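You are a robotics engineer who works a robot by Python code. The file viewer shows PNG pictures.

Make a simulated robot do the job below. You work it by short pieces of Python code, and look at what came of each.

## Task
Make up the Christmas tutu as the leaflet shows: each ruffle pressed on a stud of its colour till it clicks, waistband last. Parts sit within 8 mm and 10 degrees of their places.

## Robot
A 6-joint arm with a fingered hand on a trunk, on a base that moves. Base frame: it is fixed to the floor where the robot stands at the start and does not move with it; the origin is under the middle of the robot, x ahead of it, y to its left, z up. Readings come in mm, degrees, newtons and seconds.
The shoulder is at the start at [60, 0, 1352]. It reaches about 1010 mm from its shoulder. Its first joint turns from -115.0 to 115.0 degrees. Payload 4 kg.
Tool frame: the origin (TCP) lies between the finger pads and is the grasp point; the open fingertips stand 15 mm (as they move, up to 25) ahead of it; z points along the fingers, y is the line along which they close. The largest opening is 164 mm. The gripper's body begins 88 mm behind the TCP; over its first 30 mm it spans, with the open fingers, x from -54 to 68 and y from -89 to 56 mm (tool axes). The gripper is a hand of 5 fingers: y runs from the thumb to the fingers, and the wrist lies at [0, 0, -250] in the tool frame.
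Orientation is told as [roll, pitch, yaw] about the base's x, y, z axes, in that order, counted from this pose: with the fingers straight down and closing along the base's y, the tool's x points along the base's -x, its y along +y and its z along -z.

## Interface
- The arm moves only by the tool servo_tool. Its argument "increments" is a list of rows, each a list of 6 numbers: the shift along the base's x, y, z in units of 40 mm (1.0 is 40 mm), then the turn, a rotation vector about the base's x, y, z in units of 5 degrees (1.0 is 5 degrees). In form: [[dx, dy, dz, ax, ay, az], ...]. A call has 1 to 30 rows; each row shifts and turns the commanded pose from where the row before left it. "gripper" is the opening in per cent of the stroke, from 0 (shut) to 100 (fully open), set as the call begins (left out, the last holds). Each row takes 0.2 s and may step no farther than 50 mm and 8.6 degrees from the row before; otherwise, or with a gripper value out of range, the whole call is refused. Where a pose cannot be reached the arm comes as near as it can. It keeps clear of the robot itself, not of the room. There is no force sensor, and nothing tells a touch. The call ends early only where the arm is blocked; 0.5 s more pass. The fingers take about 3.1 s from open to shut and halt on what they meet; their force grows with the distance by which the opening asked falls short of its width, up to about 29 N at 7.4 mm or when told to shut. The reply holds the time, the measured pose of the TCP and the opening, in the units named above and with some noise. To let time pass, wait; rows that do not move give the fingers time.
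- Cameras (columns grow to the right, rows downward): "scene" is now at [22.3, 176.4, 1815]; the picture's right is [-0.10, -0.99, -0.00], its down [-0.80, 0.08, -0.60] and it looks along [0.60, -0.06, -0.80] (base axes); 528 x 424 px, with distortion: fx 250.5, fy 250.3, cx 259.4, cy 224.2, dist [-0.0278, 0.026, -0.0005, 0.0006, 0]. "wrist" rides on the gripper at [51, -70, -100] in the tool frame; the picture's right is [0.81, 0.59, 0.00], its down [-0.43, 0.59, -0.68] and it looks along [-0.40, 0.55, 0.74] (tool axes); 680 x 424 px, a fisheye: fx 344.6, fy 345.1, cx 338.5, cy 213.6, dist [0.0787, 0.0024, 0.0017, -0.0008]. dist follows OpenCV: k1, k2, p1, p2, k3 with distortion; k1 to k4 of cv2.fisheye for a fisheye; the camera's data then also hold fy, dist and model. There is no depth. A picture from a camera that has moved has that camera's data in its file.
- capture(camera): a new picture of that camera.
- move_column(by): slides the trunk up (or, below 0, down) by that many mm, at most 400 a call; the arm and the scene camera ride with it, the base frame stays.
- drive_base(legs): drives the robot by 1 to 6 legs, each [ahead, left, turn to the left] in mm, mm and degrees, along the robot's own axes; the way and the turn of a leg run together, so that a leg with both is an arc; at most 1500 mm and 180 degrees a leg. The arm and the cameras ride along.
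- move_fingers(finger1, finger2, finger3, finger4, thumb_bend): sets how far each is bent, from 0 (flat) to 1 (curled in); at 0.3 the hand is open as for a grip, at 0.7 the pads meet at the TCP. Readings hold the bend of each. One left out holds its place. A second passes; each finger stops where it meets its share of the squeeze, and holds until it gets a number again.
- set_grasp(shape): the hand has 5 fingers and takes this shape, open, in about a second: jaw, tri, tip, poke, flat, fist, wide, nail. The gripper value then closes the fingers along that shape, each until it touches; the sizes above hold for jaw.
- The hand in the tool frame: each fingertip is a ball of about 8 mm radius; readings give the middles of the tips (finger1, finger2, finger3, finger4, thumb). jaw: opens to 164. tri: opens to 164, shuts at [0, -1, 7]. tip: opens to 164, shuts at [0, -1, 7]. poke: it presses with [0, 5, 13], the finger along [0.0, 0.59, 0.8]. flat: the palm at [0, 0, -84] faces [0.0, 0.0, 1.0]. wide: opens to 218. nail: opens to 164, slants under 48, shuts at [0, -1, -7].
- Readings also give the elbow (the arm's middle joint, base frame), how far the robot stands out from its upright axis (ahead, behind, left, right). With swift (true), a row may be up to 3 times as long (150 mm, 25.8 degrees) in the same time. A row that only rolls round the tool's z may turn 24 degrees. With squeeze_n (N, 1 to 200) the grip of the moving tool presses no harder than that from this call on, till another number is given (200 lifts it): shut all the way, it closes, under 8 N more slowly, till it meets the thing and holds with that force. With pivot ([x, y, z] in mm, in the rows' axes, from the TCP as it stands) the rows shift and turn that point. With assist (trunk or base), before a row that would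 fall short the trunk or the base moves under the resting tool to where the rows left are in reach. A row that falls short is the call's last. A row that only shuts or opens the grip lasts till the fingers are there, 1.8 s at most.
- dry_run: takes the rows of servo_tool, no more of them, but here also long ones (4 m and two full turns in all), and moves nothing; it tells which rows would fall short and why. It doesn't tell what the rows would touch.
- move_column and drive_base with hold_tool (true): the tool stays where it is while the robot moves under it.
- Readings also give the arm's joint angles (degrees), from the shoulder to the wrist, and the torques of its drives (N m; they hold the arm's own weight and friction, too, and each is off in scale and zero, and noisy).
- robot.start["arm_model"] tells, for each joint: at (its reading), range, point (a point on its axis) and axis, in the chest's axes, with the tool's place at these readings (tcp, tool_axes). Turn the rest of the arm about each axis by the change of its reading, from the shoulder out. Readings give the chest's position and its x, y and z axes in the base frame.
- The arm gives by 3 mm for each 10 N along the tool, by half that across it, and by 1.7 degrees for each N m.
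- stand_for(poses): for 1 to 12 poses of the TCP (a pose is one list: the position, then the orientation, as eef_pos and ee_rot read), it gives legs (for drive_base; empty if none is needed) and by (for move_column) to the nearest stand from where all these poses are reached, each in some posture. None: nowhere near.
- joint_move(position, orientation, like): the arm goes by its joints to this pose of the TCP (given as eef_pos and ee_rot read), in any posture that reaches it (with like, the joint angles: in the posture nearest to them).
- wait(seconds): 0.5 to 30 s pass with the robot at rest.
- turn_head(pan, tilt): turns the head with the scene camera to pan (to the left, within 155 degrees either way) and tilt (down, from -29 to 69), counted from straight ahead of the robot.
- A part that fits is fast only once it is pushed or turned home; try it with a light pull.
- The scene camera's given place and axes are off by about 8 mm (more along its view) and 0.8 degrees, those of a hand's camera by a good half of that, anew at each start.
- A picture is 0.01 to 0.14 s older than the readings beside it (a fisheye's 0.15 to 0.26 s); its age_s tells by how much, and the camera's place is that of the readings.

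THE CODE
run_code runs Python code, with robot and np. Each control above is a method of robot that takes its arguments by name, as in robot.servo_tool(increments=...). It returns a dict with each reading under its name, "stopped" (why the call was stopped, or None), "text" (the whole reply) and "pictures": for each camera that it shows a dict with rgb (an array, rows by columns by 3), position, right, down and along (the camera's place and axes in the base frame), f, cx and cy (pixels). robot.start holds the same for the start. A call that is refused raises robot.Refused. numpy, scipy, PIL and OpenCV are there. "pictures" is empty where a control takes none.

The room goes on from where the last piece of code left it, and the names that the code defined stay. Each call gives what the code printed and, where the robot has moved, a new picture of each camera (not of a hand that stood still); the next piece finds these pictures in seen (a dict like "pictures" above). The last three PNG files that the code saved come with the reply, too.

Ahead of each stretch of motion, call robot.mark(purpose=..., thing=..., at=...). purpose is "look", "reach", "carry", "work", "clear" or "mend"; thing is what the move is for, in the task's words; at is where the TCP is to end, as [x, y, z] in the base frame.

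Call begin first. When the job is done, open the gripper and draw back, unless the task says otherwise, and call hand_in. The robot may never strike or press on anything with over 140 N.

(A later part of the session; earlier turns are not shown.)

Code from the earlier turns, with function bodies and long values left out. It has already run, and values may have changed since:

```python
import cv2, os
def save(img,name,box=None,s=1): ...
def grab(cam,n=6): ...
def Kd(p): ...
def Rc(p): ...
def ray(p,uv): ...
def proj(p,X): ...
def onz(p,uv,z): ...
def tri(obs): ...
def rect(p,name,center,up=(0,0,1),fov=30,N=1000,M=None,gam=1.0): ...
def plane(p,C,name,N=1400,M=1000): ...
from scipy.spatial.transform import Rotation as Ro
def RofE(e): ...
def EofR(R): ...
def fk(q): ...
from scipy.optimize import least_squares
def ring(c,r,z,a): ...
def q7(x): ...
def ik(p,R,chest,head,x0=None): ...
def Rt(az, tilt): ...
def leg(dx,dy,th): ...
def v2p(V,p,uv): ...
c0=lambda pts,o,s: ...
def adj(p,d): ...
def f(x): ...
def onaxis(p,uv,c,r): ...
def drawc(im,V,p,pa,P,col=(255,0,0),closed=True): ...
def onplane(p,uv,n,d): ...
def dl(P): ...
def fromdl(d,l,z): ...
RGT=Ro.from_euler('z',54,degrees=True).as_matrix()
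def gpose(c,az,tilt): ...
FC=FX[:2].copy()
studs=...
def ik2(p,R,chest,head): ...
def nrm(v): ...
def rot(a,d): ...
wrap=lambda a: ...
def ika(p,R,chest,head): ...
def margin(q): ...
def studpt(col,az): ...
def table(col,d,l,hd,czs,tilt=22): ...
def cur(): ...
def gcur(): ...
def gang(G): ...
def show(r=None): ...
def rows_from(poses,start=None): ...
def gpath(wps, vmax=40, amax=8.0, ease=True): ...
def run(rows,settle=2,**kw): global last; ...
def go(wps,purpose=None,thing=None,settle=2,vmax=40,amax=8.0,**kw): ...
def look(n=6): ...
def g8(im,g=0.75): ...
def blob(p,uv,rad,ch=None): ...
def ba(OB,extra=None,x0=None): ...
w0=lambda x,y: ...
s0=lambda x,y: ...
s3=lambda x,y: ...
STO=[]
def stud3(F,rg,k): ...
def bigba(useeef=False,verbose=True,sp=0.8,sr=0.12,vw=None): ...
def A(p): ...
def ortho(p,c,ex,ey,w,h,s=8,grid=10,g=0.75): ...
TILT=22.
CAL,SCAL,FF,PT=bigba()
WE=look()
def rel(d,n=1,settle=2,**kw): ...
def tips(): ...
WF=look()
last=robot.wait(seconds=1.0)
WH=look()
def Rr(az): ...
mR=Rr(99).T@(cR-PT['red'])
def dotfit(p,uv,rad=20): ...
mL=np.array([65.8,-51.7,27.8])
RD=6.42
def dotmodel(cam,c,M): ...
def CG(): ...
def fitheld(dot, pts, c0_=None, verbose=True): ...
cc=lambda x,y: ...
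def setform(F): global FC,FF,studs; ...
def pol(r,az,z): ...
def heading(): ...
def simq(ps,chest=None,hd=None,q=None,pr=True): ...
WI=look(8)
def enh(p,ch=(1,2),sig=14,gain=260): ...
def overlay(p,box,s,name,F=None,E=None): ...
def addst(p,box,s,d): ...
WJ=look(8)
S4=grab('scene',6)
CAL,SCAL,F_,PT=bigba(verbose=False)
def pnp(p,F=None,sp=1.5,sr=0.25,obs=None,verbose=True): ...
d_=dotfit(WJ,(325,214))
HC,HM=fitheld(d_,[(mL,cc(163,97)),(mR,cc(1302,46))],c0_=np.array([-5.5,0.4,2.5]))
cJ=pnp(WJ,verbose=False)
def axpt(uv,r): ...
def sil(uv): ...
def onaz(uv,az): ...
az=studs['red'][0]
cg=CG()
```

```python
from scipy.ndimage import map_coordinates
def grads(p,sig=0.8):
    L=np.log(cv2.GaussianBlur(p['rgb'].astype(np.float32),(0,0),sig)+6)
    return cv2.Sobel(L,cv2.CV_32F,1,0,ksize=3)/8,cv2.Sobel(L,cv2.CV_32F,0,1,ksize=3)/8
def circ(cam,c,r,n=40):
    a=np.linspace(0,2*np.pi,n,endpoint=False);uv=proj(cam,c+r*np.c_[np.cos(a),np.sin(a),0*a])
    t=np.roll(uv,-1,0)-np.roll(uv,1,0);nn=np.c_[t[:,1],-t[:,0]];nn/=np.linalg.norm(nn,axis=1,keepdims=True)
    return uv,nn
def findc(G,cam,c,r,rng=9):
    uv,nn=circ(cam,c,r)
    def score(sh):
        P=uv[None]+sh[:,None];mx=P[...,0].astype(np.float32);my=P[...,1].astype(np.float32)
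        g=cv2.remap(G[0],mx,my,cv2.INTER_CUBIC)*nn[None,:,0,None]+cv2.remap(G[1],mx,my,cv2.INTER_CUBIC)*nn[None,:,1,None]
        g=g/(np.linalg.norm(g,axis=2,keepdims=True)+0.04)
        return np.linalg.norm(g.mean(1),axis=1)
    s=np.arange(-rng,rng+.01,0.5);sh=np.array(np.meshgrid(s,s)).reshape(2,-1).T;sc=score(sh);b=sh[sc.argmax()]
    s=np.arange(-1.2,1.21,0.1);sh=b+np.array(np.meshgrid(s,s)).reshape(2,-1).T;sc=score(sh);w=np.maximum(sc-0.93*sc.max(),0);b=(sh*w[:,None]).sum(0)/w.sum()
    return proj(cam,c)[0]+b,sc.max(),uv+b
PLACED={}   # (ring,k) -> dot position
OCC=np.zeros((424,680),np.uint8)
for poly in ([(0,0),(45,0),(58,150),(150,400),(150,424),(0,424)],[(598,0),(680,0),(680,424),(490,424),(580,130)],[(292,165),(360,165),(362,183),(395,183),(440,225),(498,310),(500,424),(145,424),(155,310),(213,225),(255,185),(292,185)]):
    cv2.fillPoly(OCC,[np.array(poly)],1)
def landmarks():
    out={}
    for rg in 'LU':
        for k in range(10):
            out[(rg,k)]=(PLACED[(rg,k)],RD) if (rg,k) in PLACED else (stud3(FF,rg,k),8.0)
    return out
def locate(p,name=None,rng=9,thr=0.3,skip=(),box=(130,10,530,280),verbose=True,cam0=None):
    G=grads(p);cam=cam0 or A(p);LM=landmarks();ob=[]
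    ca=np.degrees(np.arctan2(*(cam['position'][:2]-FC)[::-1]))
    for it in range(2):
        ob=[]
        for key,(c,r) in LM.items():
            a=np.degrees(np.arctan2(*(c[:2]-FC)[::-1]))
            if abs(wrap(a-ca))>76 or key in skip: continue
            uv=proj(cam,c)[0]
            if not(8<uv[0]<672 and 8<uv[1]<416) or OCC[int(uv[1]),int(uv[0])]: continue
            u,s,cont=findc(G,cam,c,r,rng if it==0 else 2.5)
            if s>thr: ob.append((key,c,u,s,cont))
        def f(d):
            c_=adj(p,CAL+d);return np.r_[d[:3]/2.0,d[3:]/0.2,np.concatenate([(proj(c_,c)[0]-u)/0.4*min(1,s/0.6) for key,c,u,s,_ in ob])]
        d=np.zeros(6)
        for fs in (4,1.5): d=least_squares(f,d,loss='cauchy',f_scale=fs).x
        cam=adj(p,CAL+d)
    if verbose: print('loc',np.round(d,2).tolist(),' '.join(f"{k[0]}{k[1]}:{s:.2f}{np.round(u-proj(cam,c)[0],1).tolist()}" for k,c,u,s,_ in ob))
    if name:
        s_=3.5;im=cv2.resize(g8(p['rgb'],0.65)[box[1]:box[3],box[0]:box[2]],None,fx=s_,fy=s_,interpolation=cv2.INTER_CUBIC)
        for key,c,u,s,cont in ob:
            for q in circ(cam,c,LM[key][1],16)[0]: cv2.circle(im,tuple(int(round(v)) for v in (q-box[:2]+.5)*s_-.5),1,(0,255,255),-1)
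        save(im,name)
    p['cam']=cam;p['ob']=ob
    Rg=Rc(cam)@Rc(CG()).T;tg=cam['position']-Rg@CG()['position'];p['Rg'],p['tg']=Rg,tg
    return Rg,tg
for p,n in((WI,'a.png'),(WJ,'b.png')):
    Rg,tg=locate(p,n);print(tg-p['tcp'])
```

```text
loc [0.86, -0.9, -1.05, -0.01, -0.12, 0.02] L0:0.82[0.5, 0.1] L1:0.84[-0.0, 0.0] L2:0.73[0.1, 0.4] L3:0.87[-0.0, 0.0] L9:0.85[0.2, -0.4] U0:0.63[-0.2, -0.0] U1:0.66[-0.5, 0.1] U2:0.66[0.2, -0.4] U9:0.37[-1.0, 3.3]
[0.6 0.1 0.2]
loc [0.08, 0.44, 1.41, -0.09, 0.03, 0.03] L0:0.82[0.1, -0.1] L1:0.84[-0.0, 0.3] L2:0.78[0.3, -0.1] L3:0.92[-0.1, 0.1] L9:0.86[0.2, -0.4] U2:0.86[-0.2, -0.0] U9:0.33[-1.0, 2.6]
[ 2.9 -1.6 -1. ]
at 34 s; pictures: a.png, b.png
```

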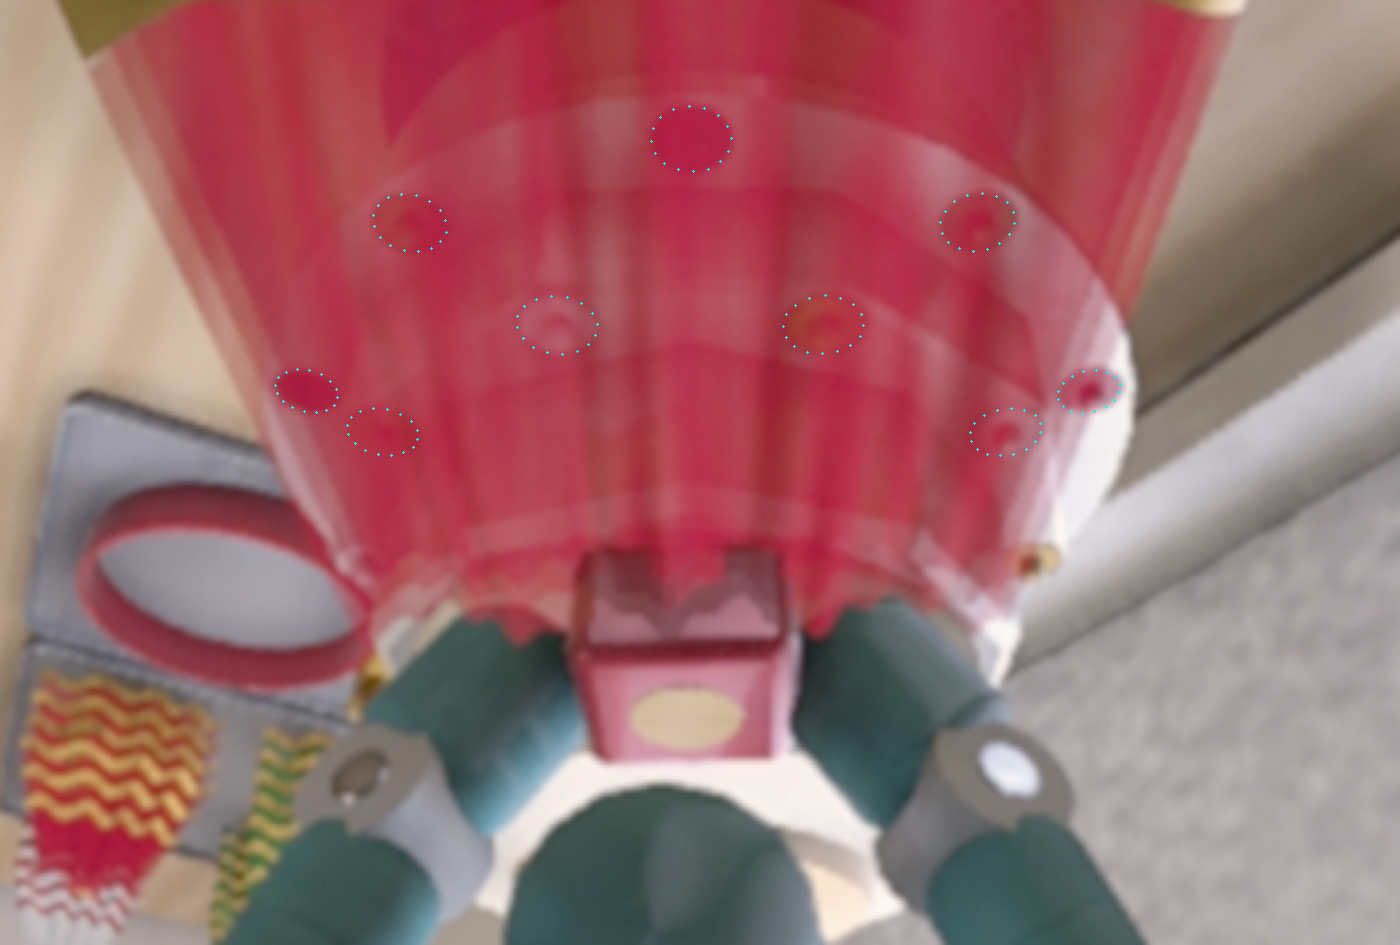

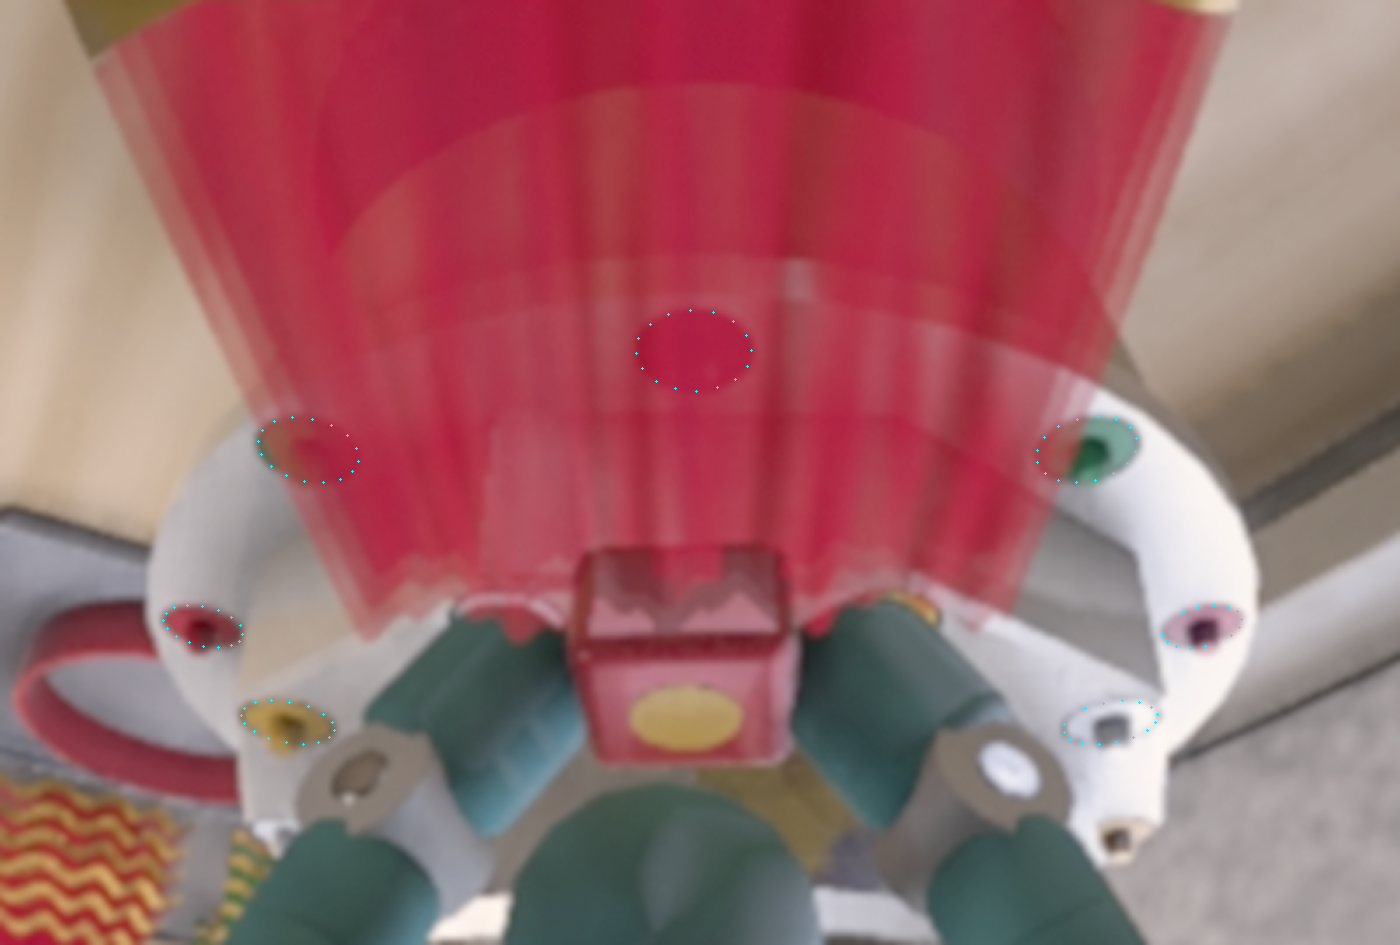

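```python
TH=16.0  # dot to the tab's underside
def placepose(key,tilt,HC,HM,lift=0,dr=0.0):
    S=stud3(FF,*key);az=np.degrees(np.arctan2(*(S[:2]-FC)[::-1]))
    # orientation: ruffle's y axis level and tangential; hand leaning by tilt
    y=HM[:,1];x=nrm(np.array([1.,0,0])-y*y[0]);B=np.c_[x,y,np.cross(x,y)]
    G=Rt(az,tilt)@B.T
    mid=HC+HM[:,2]*8
    u=np.array([np.cos(np.radians(az)),np.sin(np.radians(az)),0])
    return S+u*dr+[0,0,TH-8+lift]-G@mid,G
def tabstate(p,key,HC,HM):
    S=stud3(FF,*key);az=np.degrees(np.arctan2(*(S[:2]-FC)[::-1]));F=Rr(az)
    Rg,tg=p['Rg'],p['tg'];M=F.T@Rg@HM
    b=F.T@(tg+Rg@(HC+HM[:,2]*TH)-S);m=F.T@(tg+Rg@(HC+HM[:,2]*8)-S)
    print('tab underside: out %.1f side %.1f up %.1f | middle out %.1f side %.1f | roll,pitch,yaw'%(b[0],b[1],-b[2],m[0],m[1]),np.degrees(Ro.from_matrix(M).as_rotvec()))
    return b,m,M
def relto(p,t,G,n=None,settle=3,vmax=14):
    d=t-p['tg'];rv=np.degrees(Ro.from_matrix(G@p['Rg'].T).as_rotvec())
    n=n or max(1,int(np.ceil(max(np.linalg.norm(d)/vmax,np.linalg.norm(rv)/5))))
    w=np.ones(n)
    if n>2: w[-1]=0.5
    w/=w.sum()
    return run([[float(v) for v in np.r_[d*k/40,rv*k/5]] for k in w],settle)
key=('L',1)
tabstate(WJ,key,HC,HM)
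t,G=placepose(key,19,HC,HM,lift=11,dr=0.3)
relto(WJ,t,G);show()
WK=look(8);locate(WK,'a.png');tabstate(WK,key,HC,HM);print(dotfit(WK,(325,214)),WK['tg']-WK['tcp'])
S4=grab('scene',6);save(g8(S4['rgb']),'c.png',(195,190,315,300),9)
```

```text
tab underside: out 3.3 side -0.1 up 43.9 | middle out 4.3 side -0.1 | roll,pitch,yaw [ 0.3 -7.2 -1.4]
t 35.3 stop None pinch [786.9 653.8 966.5] az,tilt,roll [131.6  18.9   0.5] q [-31.6, 33.1, 0.0, 121.7, -40.0, 30.3, 88.1] bend [0.08, 0.63, 1.0, 0.63, 0.09] open 127.0
loc [-0.9, 0.87, 1.18, -0.0, 0.05, 0.21] L0:0.90[0.0, 0.0] L1:0.67[0.1, -0.2] L2:0.91[0.0, 0.3] L3:0.91[-0.1, 0.0] L9:0.82[-0.1, -0.1]
tab underside: out -0.6 side 0.9 up 12.1 | middle out 0.2 side 0.8 | roll,pitch,yaw [-0.3 -6.3 -0.4]
[325.3 214.2  16.7  10.6] [ 1.2 -1.4  0.8]
at 35 s; pictures: scene, wrist, a.png, c.png
```

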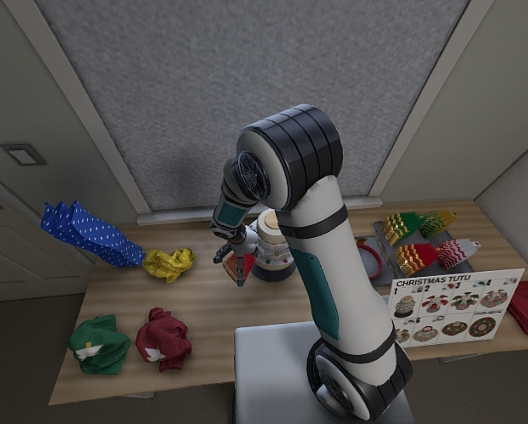

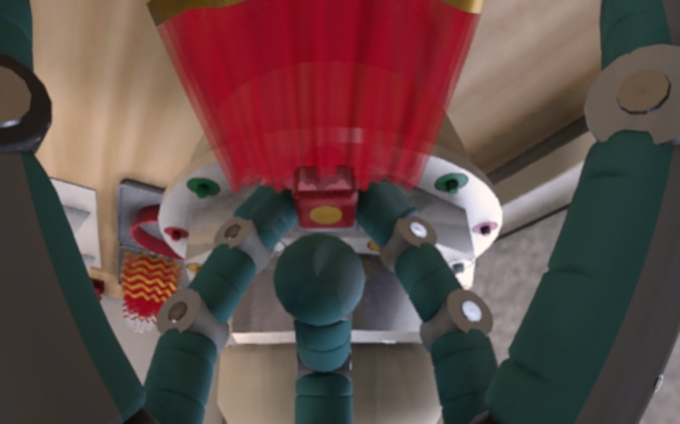

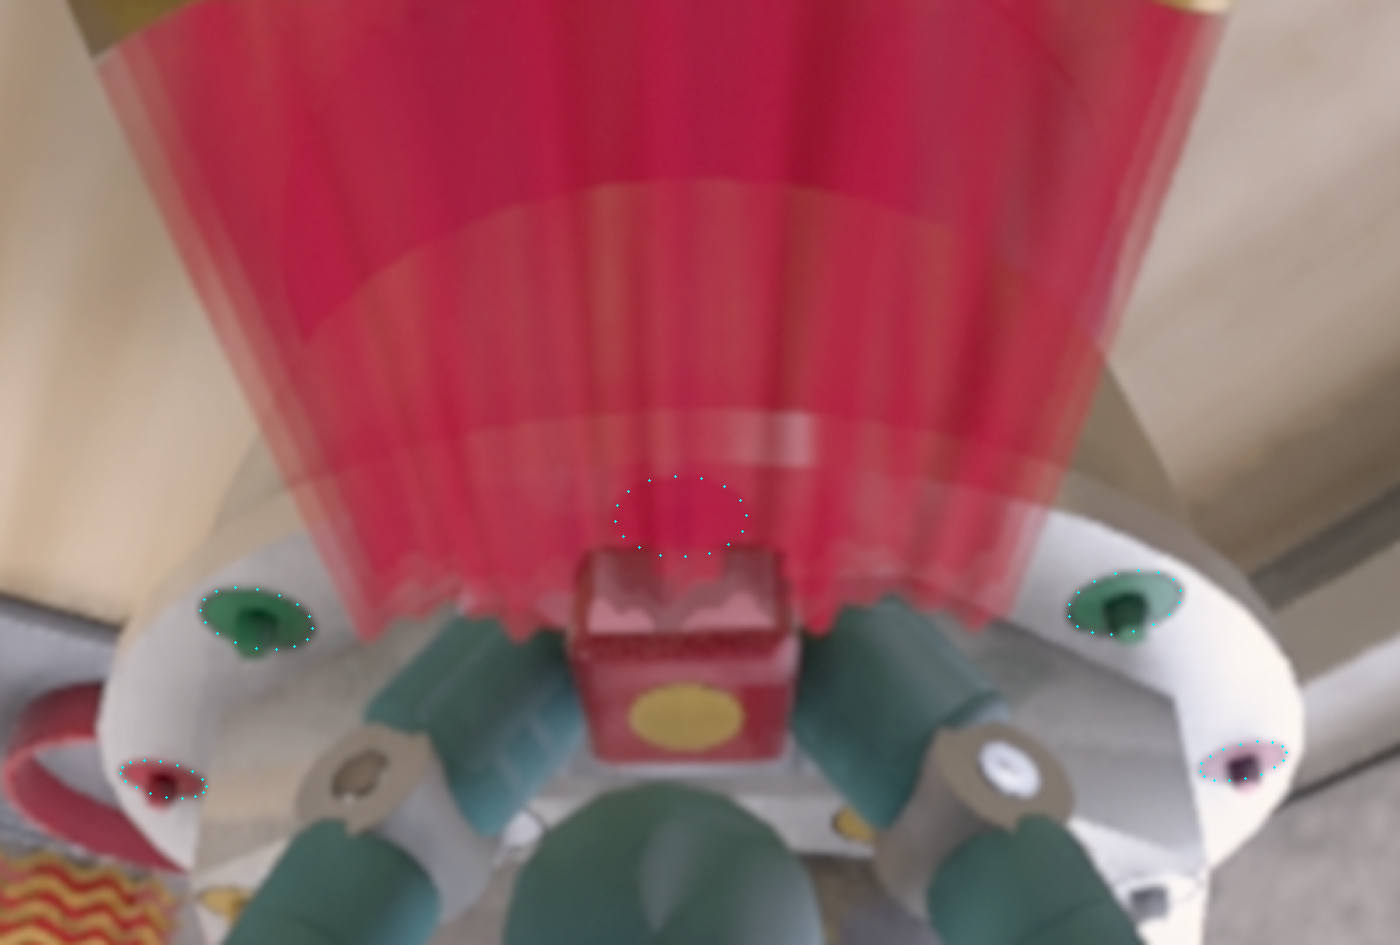

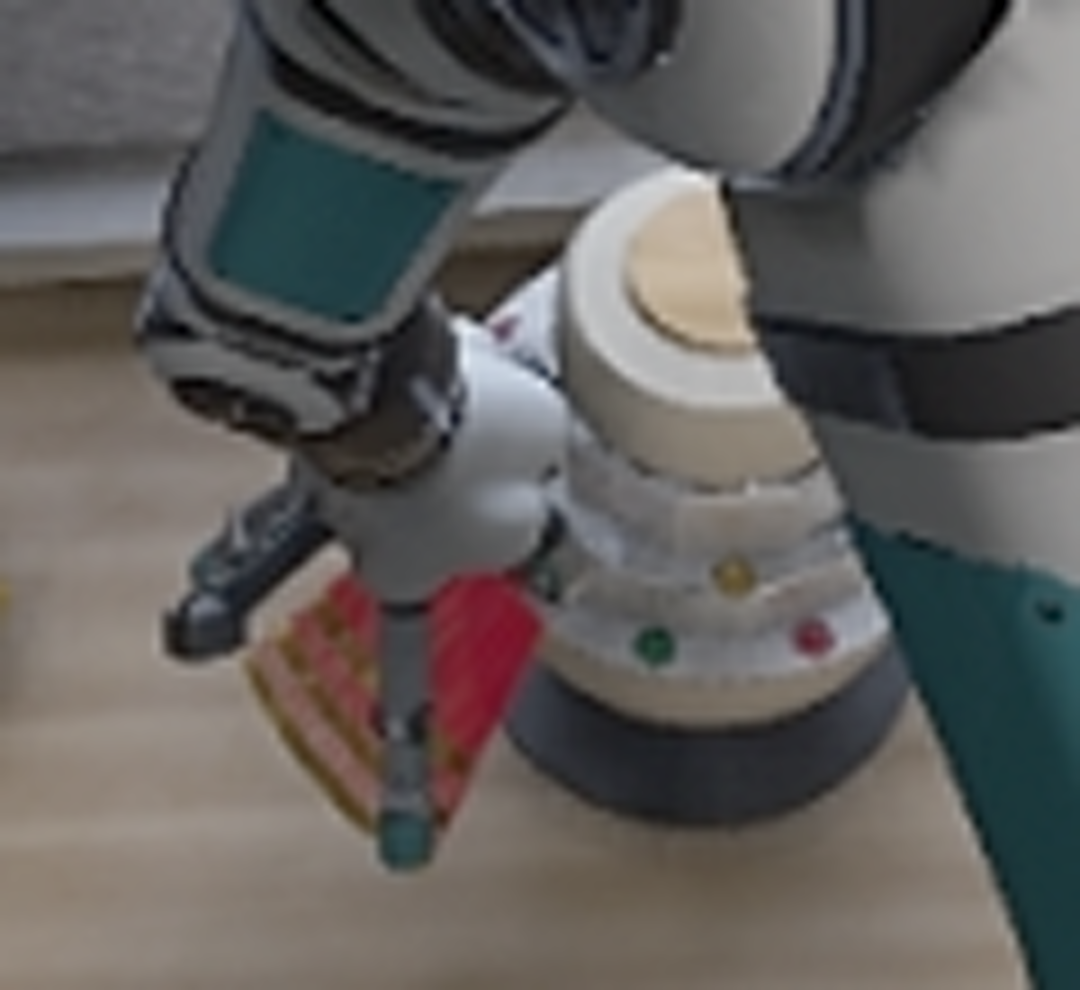

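```python
t,G=placepose(key,19,HC,HM,lift=0,dr=0.3)
robot.mark(purpose='work',thing='red ruffle',at=[float(v) for v in t])
tq0=np.array(last['joint torques'])
relto(WK,t,G,n=3);show();print(tips(),np.array(last['joint torques'])-tq0)
WL=look(8);locate(WL,'a.png');tabstate(WL,key,HC,HM);print(dotfit(WL,(325,214)),WL['tg']-WL['tcp'])
save(g8(WL['rgb']),'b.png',None,2)
```

```text
t 36.6 stop None pinch [787.1 653.2 956.3] az,tilt,roll [131.   18.9   0.3] q [-31.6, 34.9, 0.0, 121.1, -41.4, 29.5, 90.1] bend [0.08, 0.63, 1.0, 0.63, 0.09] open 127.0
[[ -4.2  17.7  10.2]
 [ -6.2 -16.7  11.5]] [-0.9 -0.   0.3  0.5  0.1 -0.3  0.1]
loc [0.21, -0.72, 1.28, -0.04, 0.09, 0.1] L0:0.90[0.1, 0.1] L2:0.91[0.0, 0.1] L3:0.90[-0.1, -0.0] L9:0.79[-0.1, -0.2]
tab underside: out -1.1 side 0.5 up 0.1 | middle out -0.2 side 0.5 | roll,pitch,yaw [-0.1 -6.2  0.1]
[325.3 217.8  16.1   7.8] [ 1.  -1.3 -1.1]
at 37 s; pictures: scene, wrist, a.png, b.png
```

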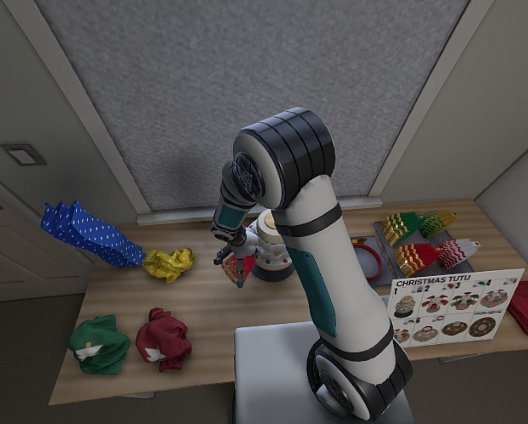

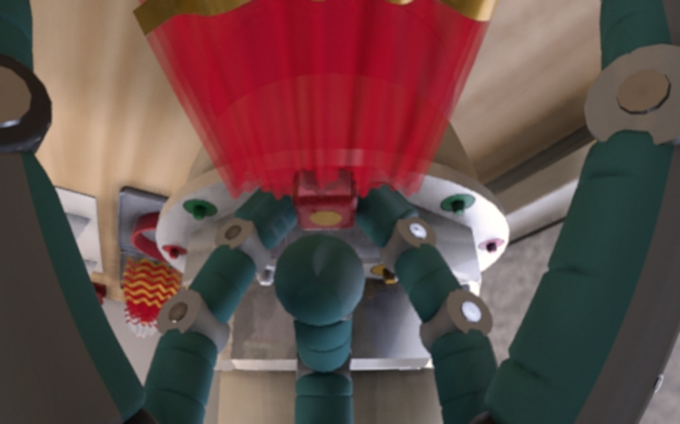

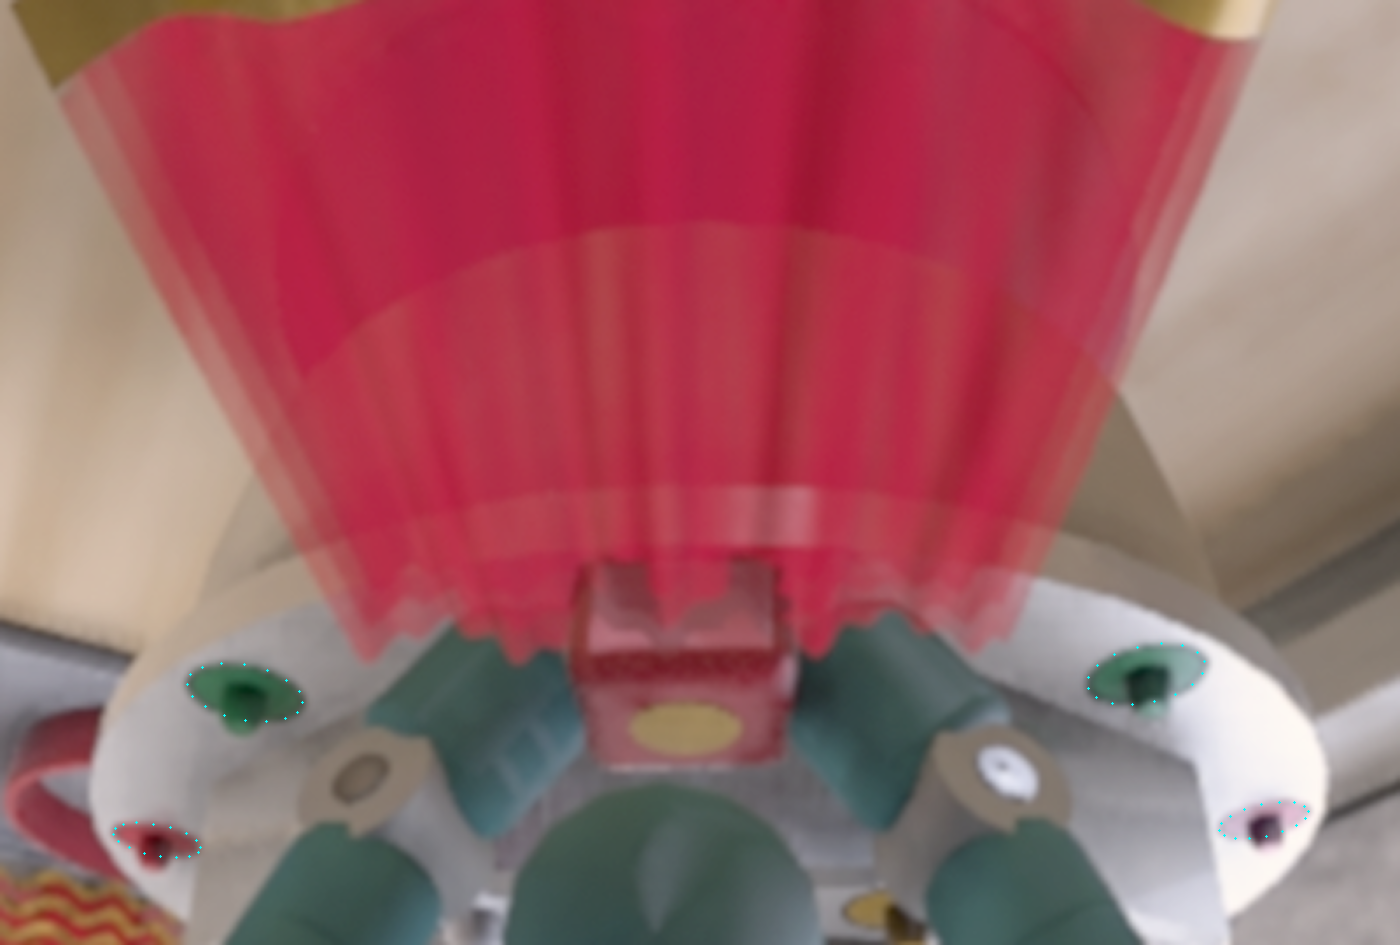

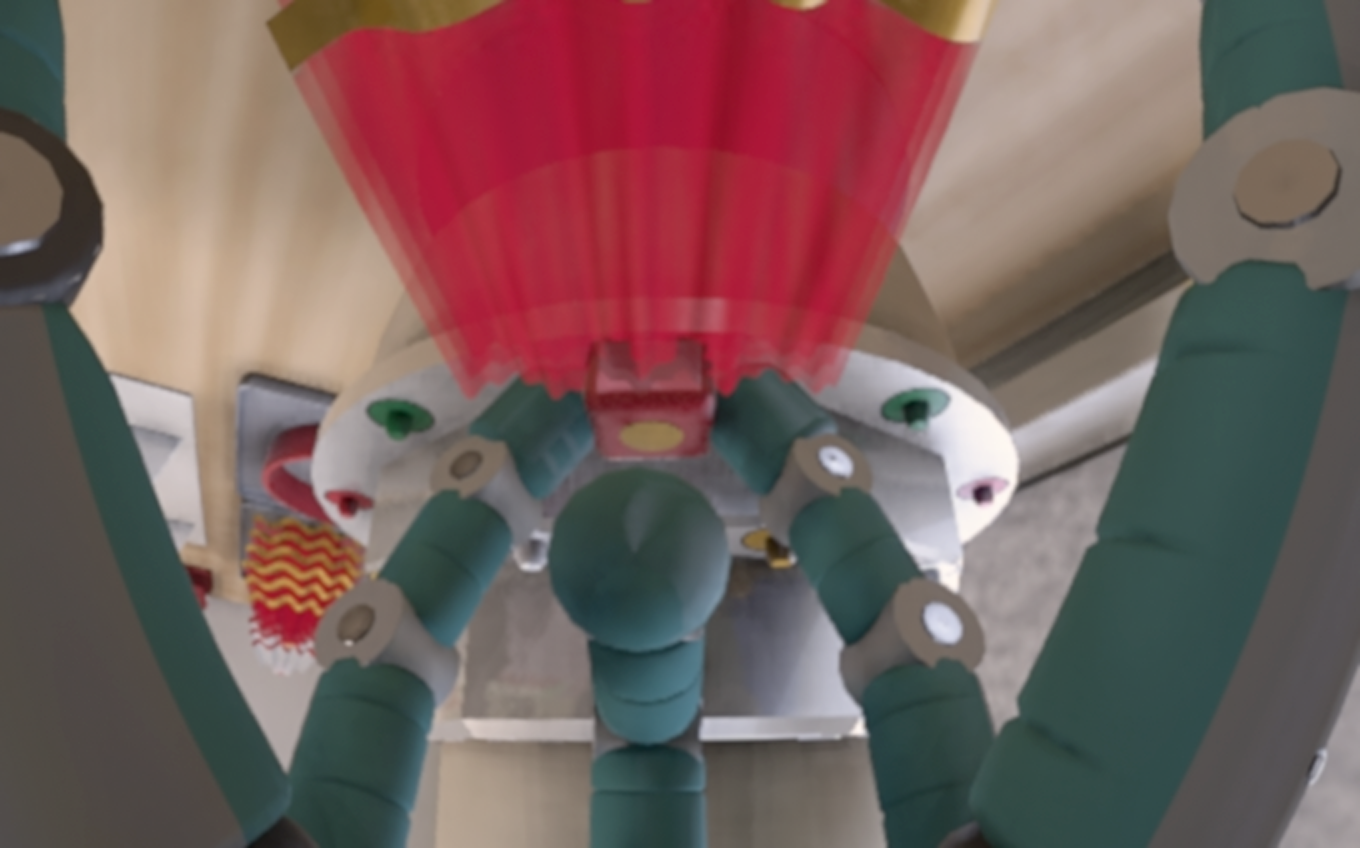

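```python
hc,hm=fitheld(dotfit(WL,(325,218)),[(mL,np.array([146.3,34.8])),(mR,np.array([488.6,20.3]))],c0_=np.array([-6.5,0.4,2.5]))
tabstate(WL,key,hc,hm)
rel([0,0,-4],n=2,settle=3);show();print(tips(),np.array(last['joint torques'])-tq0)
WM=look(8);locate(WM,'a.png');tabstate(WM,key,hc,hm);print(dotfit(WM,(325,218)),WM['tg']-WL['tg'])
```

```text
held dot [-7.1  0.4  3.3] roll,pitch,yaw [ 1.6 -3.5 -0.6] res [-0.  -0.3  2.8  1.  -0.3 -0.   0.4  0.4 -0.3 -0.2 -0.   0.5  0.1  0.4]
tab underside: out -1.2 side 0.1 up 0.6 | middle out -1.2 side 0.2 | roll,pitch,yaw [ 1.1 -0.6  1.1]
t 37.7 stop None pinch [787.4 652.5 954.4] az,tilt,roll [131.1  19.1   0.6] q [-31.6, 35.2, 0.0, 121.1, -41.8, 29.3, 90.6] bend [0.08, 0.63, 1.0, 0.63, 0.09] open 127.0
[[ -5.2  18.4  11.1]
 [ -6.3 -17.   11.9]] [-0.2  2.5  0.   1.9  0.2 -0.6  0. ]
loc [0.18, -0.03, 0.74, -0.04, 0.09, 0.01] L0:0.89[0.1, 0.0] L2:0.91[0.0, 0.0] L3:0.90[-0.1, -0.0] L9:0.79[-0.1, -0.1]
tab underside: out -1.1 side -0.1 up -0.8 | middle out -1.0 side 0.0 | roll,pitch,yaw [ 1.  -0.7  1.1]
[325.2 218.7  16.    7.7] [-0.3 -0.  -1.4]
at 38 s; pictures: scene, wrist, a.png
```

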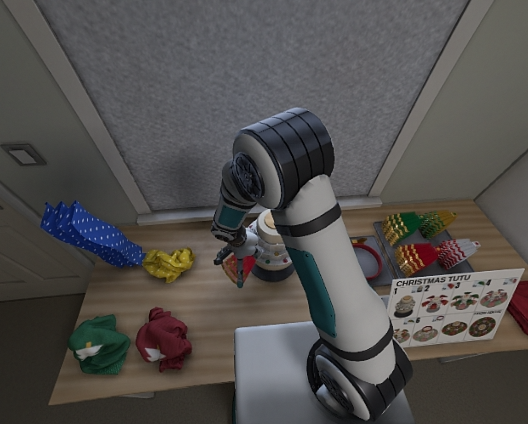

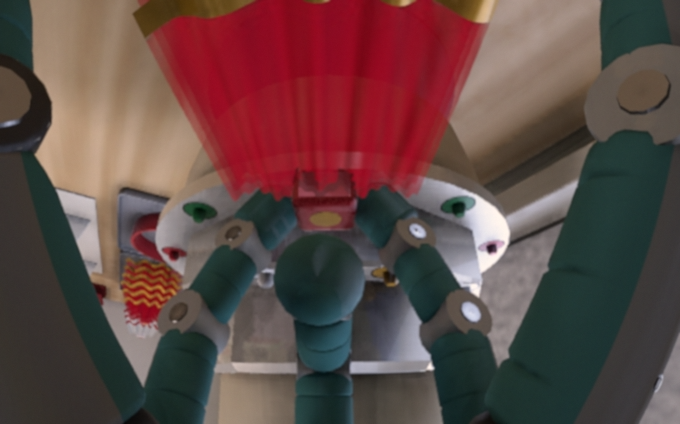

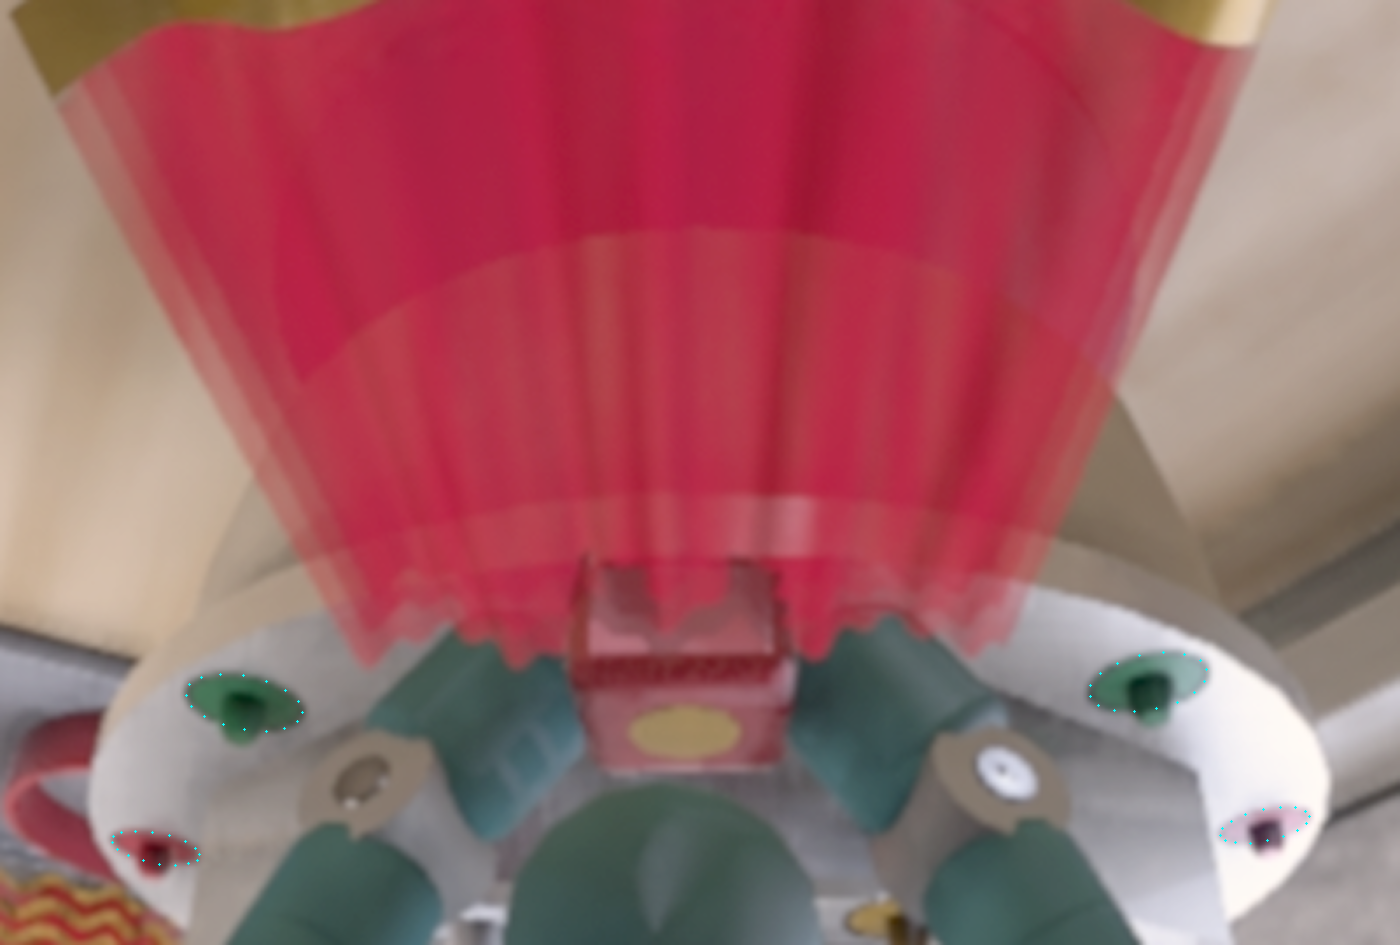

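```python
rel([0,0,6.5],n=2,settle=3);show();print(tips(),np.array(last['joint torques'])-tq0)
WN=look(8);locate(WN,'a.png');tabstate(WN,key,hc,hm);print(dotfit(WN,(325,218)),WN['tg']-WL['tg'])
```

```text
t 38.8 stop None pinch [786.1 653.1 955.9] az,tilt,roll [131.   18.9   0.3] q [-31.5, 34.8, 0.0, 121.3, -41.2, 29.5, 89.9] bend [0.08, 0.63, 1.0, 0.63, 0.09] open 127.0
[[ -5.4  18.5  11.1]
 [ -5.7 -18.4  11.3]] [-0.5 -3.1  0.3 -0.6 -0.  -0.1  0.1]
loc [-0.18, 0.12, 0.37, -0.05, 0.04, 0.02] L0:0.89[0.0, 0.1] L2:0.91[0.0, 0.1] L3:0.90[-0.1, -0.0] L9:0.80[-0.0, -0.1]
tab underside: out -1.5 side -0.4 up 0.9 | middle out -1.4 side -0.2 | roll,pitch,yaw [ 1.1 -0.5  1. ]
[325.6 214.6  16.    8.1] [-0.2 -0.5  0.4]
at 39 s; pictures: scene, wrist, a.png
```

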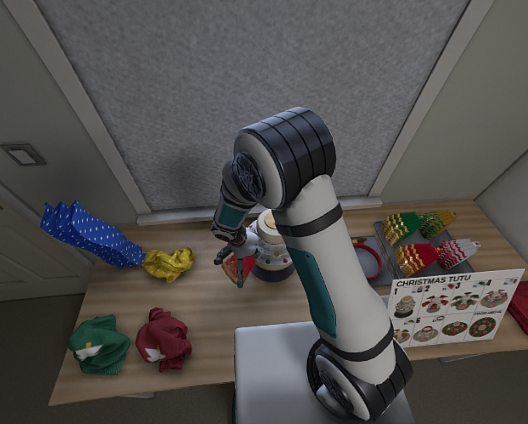

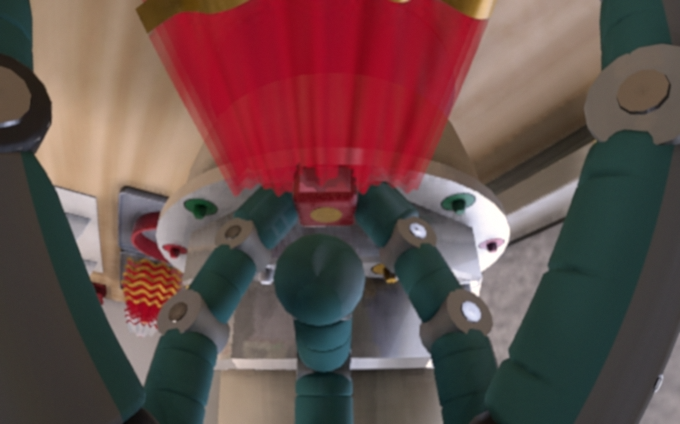

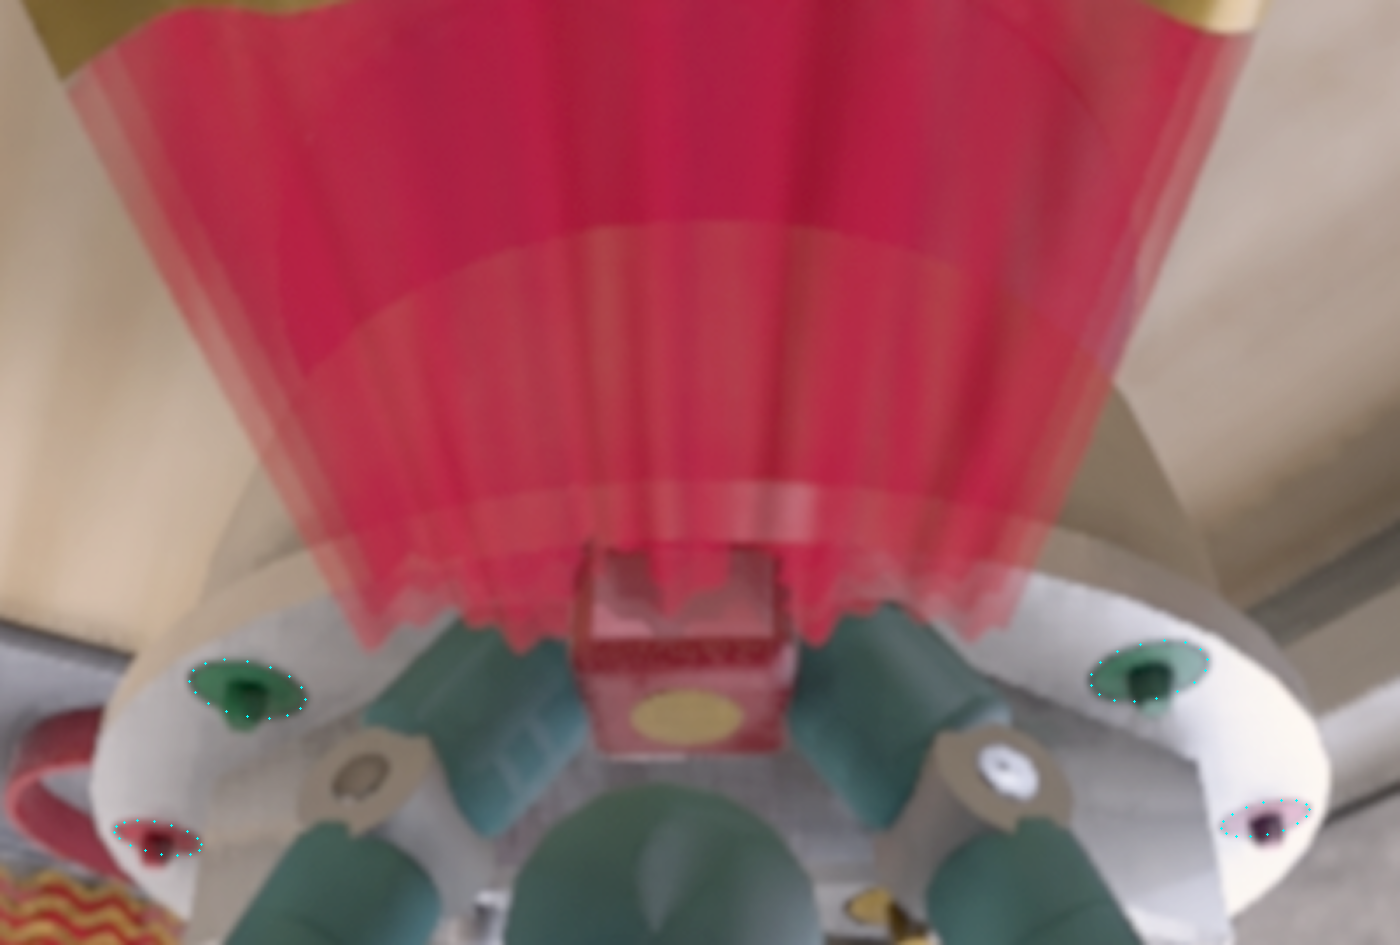

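```python
def chroma(p,sig=0.9):
    a=cv2.GaussianBlur(p['rgb'].astype(np.float32),(0,0),sig);return np.log(a[...,1]+10)-np.log(a[...,0]+10)
def samp(I,uv): return cv2.remap(I,uv[...,0].astype(np.float32),uv[...,1].astype(np.float32),cv2.INTER_LINEAR,borderMode=cv2.BORDER_REPLICATE)
def camfrom(p,dot,M,uvdot):
    # camera of picture p, shifted across the ray so that the dot falls on its measured pixel
    c=A(p);v=ray(c,uvdot)[0];d=dot-c['position'];c['position']=c['position']+(d-v*(d@v));return c
def bandmodel(p,cam,dot,M,sign,us,v0,Rb,r0):
    I=chroma(p)*sign;pts=[]
    for u in us:
        col=I[:v0,u-1:u+2].mean(1);g=col[:-2]-col[2:]   # band above, tulle below
        k=np.nonzero((g[1:-1]>0.5*g.max())&(g[1:-1]>=g[:-2])&(g[1:-1]>=g[2:]))[0]
        if len(k)==0 or g.max()<0.1: continue
        k=k[-1]+1
        if k<2: continue
        pts.append((u,k+1+0.5*(g[k-1]-g[k+1])/(g[k-1]-2*g[k]+g[k+1])))
    pts=np.array(pts);out=[]
    for uv in pts:
        o=M.T@(cam['position']-dot)+[r0,0,0];v=M.T@ray(cam,uv)[0]
        a=v[:2]@v[:2];b=2*o[:2]@v[:2];c_=o[:2]@o[:2]-Rb*Rb;t=(-b-np.sqrt(b*b-4*a*c_))/2/a
        out.append(o+t*v-[r0,0,0])
    return np.array(out),pts
camE=camfrom(WE,PT['red'],Rr(99),dotfit(WE,(326,222))[:2])
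bm,bp=bandmodel(WE,camE,PT['red'],Rr(99),1,range(147,500,4),50,177.06,103.6)
print(bm[::6])
MODEL={'red':dict(band=bm,sign=1)}
def held(p,col,pitch0=None,name=None,verbose=True,c0_=None,tilt=TILT):
    cam=CG();M0=Rt(0,tilt).T@Rr(0);md=MODEL[col];I=chroma(p)*md['sign'];B=md['band']
    c0_=np.array([-6.0,0.4,2.8]) if c0_ is None else np.array(c0_)
    a=np.linspace(0,2*np.pi,32,endpoint=False);D=RD*np.c_[np.cos(a),np.sin(a),0*a]
    def model(x):
        M=M0@Ro.from_rotvec(np.radians(x[3:])).as_matrix()
        ud=proj(cam,x[:3]+D@M.T);t=np.roll(ud,-1,0)-np.roll(ud,1,0);nd=np.c_[t[:,1],-t[:,0]];nd/=np.linalg.norm(nd,axis=1,keepdims=True)
        nd*=-np.sign(((ud-ud.mean(0))*nd).sum())
        ub=proj(cam,x[:3]+B@M.T);t=np.gradient(ub,axis=0);nb=np.c_[t[:,1],-t[:,0]];nb/=np.linalg.norm(nb,axis=1,keepdims=True);nb*=-np.sign(nb[:,1:])
        return ud,nd,ub,nb
    def sc(u,n): 
        g=samp(I,u+n)-samp(I,u-n);return g/(np.abs(g)+0.08)
    x=np.r_[c0_,0,-3,0];ud,nd,_,_=model(x)
    s=np.arange(-12,12.1,0.5);sh=np.array(np.meshgrid(s,s)).reshape(2,-1).T
    S=sc(ud[None]+sh[:,None],nd[None]).mean(1);b=sh[S.argmax()]
    dist=np.linalg.norm(c0_-cam['position']);x[:3]=cam['position']+dist*ray(cam,proj(cam,c0_)[0]+b)[0]
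    best=None
    for pt in np.arange(-18,14,0.75):
        for yw in np.arange(-4,4.1,1):
            y=np.r_[x[:3],0,pt,yw];_,_,ub,nb=model(y);ok=(ub[:,1]>2)
            s_=(sc(ub[None],nb[None]*2)[0]*ok).sum()/(ok.sum()+8)
            if best is None or s_>best[0]: best=(s_,y)
    x=best[1]
    for it,rg in enumerate((6,4,2.5,2.5)):
        ud,nd,ub,nb=model(x);U=np.r_[ud,ub];N=np.r_[nd,nb];s=np.arange(-rg,rg+.01,0.25)
        P=U[:,None]+N[:,None]*s[None,:,None];g=samp(I,P+N[:,None])-samp(I,P-N[:,None])
        g[:32]*=np.abs(s)<=2.5
        w=np.maximum(g-0.8*g.max(1,keepdims=True),0)+1e-9;off=(w*s).sum(1)/w.sum(1)
        ok=(g.max(1)>0.06)&(U[:,1]+off*N[:,1]>2.5);T=U+N*off[:,None];sg=np.r_[np.full(32,0.8),np.full(len(ub),1.0)]
        def f(x):
            ud,_,ub,_=model(x);return np.r_[((np.r_[ud,ub]-T)*N).sum(1)[ok]/sg[ok],(x[:3]-c0_)/2.0,x[3:]/[4,15,4]]
        r_=least_squares(f,x,loss='soft_l1');x=r_.x
    M=M0@Ro.from_rotvec(np.radians(x[3:])).as_matrix();ud,_,ub,_=model(x)
    q=dict(dot=int(ok[:32].sum()),band=int(ok[32:].sum()),rms=float(np.round(np.sqrt(np.mean(r_.fun[:-6]**2)),2)),sc=round(float(S.max()),2))
    if verbose: print('held dot',x[:3],'roll,pitch,yaw',x[3:],q,'px',ud.mean(0))
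    p['hp']=np.r_[ud,ub];p['hq']=q;p['hx']=x
    return x[:3],M
for p in (WE,WF,WH,WJ,WK,WL,WM,WN): held(p,'red')
for p in (WL,WM,WN): tabstate(p,key,*held(p,'red',verbose=False))
```

```text
[[ 66.2 -50.3  28.7]
 [ 68.1 -43.3  32.6]
 [ 70.1 -34.2  28.3]
 [ 71.5 -26.2  24. ]
 [ 72.3 -20.2  25.8]
 [ 73.5  -1.1  24.3]
 [ 73.4   4.8  26.1]
 [ 72.3  20.6  24.5]
 [ 71.2  28.   30.2]
 [ 69.9  35.2  31. ]
 [ 68.6  41.4  26.2]]
held dot [-7.6  0.6  1.4] roll,pitch,yaw [0.3 0.3 0.3] {'dot': 32, 'band': 65, 'rms': 0.41, 'sc': 0.62} px [325.7 222. ]
held dot [-7.4  0.2  2.7] roll,pitch,yaw [0.3 0.9 0.1] {'dot': 32, 'band': 64, 'rms': 0.61, 'sc': 0.62} px [324.8 219.3]
held dot [-6.1  0.4  4. ] roll,pitch,yaw [ 1.1 -5.1 -1.1] {'dot': 32, 'band': 34, 'rms': 0.43, 'sc': 0.75} px [325.5 214.6]
held dot [-5.8  0.5  3.4] roll,pitch,yaw [ 0.7 -7.9 -1.5] {'dot': 32, 'band': 32, 'rms': 0.48, 'sc': 0.73} px [325.5 214.9]
held dot [-5.8  0.6  3.6] roll,pitch,yaw [ 1.2 -8.4 -1.3] {'dot': 32, 'band': 32, 'rms': 0.42, 'sc': 0.75} px [325.8 214.5]
held dot [-7.   0.4  3.3] roll,pitch,yaw [ 0.2 -2.1 -1.5] {'dot': 32, 'band': 44, 'rms': 0.37, 'sc': 0.69} px [325.5 217.5]
held dot [-7.7  0.4  3.4] roll,pitch,yaw [ 0.7 -2.1 -1.3] {'dot': 32, 'band': 54, 'rms': 0.43, 'sc': 0.67} px [325.3 218.6]
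held dot [-6.7  0.6  4.7] roll,pitch,yaw [ 0.3 -2.2 -1.4] {'dot': 32, 'band': 40, 'rms': 0.32, 'sc': 0.71} px [326.  214.5]
tab underside: out -0.8 side 0.5 up 0.6 | middle out -0.9 side 0.5 | roll,pitch,yaw [-0.3  0.8  0.3]
tab underside: out -1.3 side 0.1 up -0.7 | middle out -1.4 side 0.1 | roll,pitch,yaw [0.  0.7 0.4]
tab underside: out -1.2 side 0.2 up -0.5 | middle out -1.3 side 0.2 | roll,pitch,yaw [-0.3  0.8  0.3]
at 39 s; pictures: none, as the robot has not moved
```

```python
PLACED[key]=stud3(FF,*key)+[0,0,TH-0.3]
PITCH=15.6
def piledot(p,z,guess,rng=14,name=None):
    g=np.array([guess[0],guess[1],z]);u,s,cont=findc(grads(p),A(p),g,RD,rng)
    P=onz(A(p),u,z)[0];print('dot',P,'score %.2f'%s,'px',u,'shift',P-g)
    if name:
        x0,y0=int(u[0])-110,max(0,int(u[1])-90);im=cv2.resize(g8(p['rgb'])[y0:y0+190,x0:x0+220],None,fx=4,fy=4,interpolation=cv2.INTER_CUBIC)
        for q in cont[::2]: cv2.circle(im,tuple(int(round(v)) for v in (q-[x0,y0]+.5)*4-.5),1,(0,255,255),-1)
        save(im,name)
    return P
d2=piledot(WH,PT['red'][2]-PITCH,PT['red'])
c,G=gcur();az=studs['red'][0]
pk=d2-[0,0,6.0];TP=27
robot.mark(purpose='clear',thing='red ruffle',at=[float(v) for v in np.array(last['eef_pos'])+[0,0,30]])
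last=robot.move_fingers(finger2=0.6,finger4=0.6);show();print(tips())
c,G=gcur()
wps=[(c+[0,0,28],az,20),(pol(122,az,1060),az-2,21),(fromdl(866,400,1112),124,22),(fromdl(862,130,1095),112,24),(fromdl(853,-150,1005),101,26.5),(pk+[0,0,30],99,TP)]
ps=gpath(wps);simq(ps)
rows=rows_from(ps)
run(rows[:4],0)
robot.mark(purpose='reach',thing='red ruffle',at=[float(v) for v in gpose(pk,99,TP)[0]])
run(rows[4:],3);show()
Wp=look();d2=piledot(Wp,d2[2],d2,name='a.png')
S4=grab('scene',6);save(g8(S4['rgb']),'c.png',(195,190,315,300),9)
```

```text
dot [872.5 -78.6 901.7] score 0.85 px [327.8  81.9] shift [-0.2 -0.1  0. ]
t 40.1 stop None pinch [786.7 653.1 958.3] az,tilt,roll [131.1  18.9   0.3] q [-31.6, 34.6, 0.0, 121.2, -41.1, 29.6, 89.7] bend [0.08, 0.6, 1.0, 0.6, 0.09] open 127.0
[[ -8.   27.6   6.8]
 [ -8.8 -27.3   6.6]]
rows 25 min [-34.4   8.1  81.  -43.3  25.3  39.2] max [ 49.2  58.8 131.9 -31.5  44.1  86.6] end [ 49.2  58.8  81.  -43.3  25.3  41.2] margin 15.1 maxstep [5.6 5.8 5.7 3.7 5.1 3.3]
t 47.0 stop None pinch [871.1 -77.6 924.5] az,tilt,roll [99.1 26.8 -0.3] q [49.0, 57.8, 0.0, 82.6, -44.0, 25.0, 42.0] bend [0.07, 0.6, 1.0, 0.6, 0.09] open 127.0
dot [873.  -75.9 901.7] score 0.84 px [329.4 155.1] shift [0.4 2.7 0. ]
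at 47 s; pictures: scene, wrist, a.png, c.png
```

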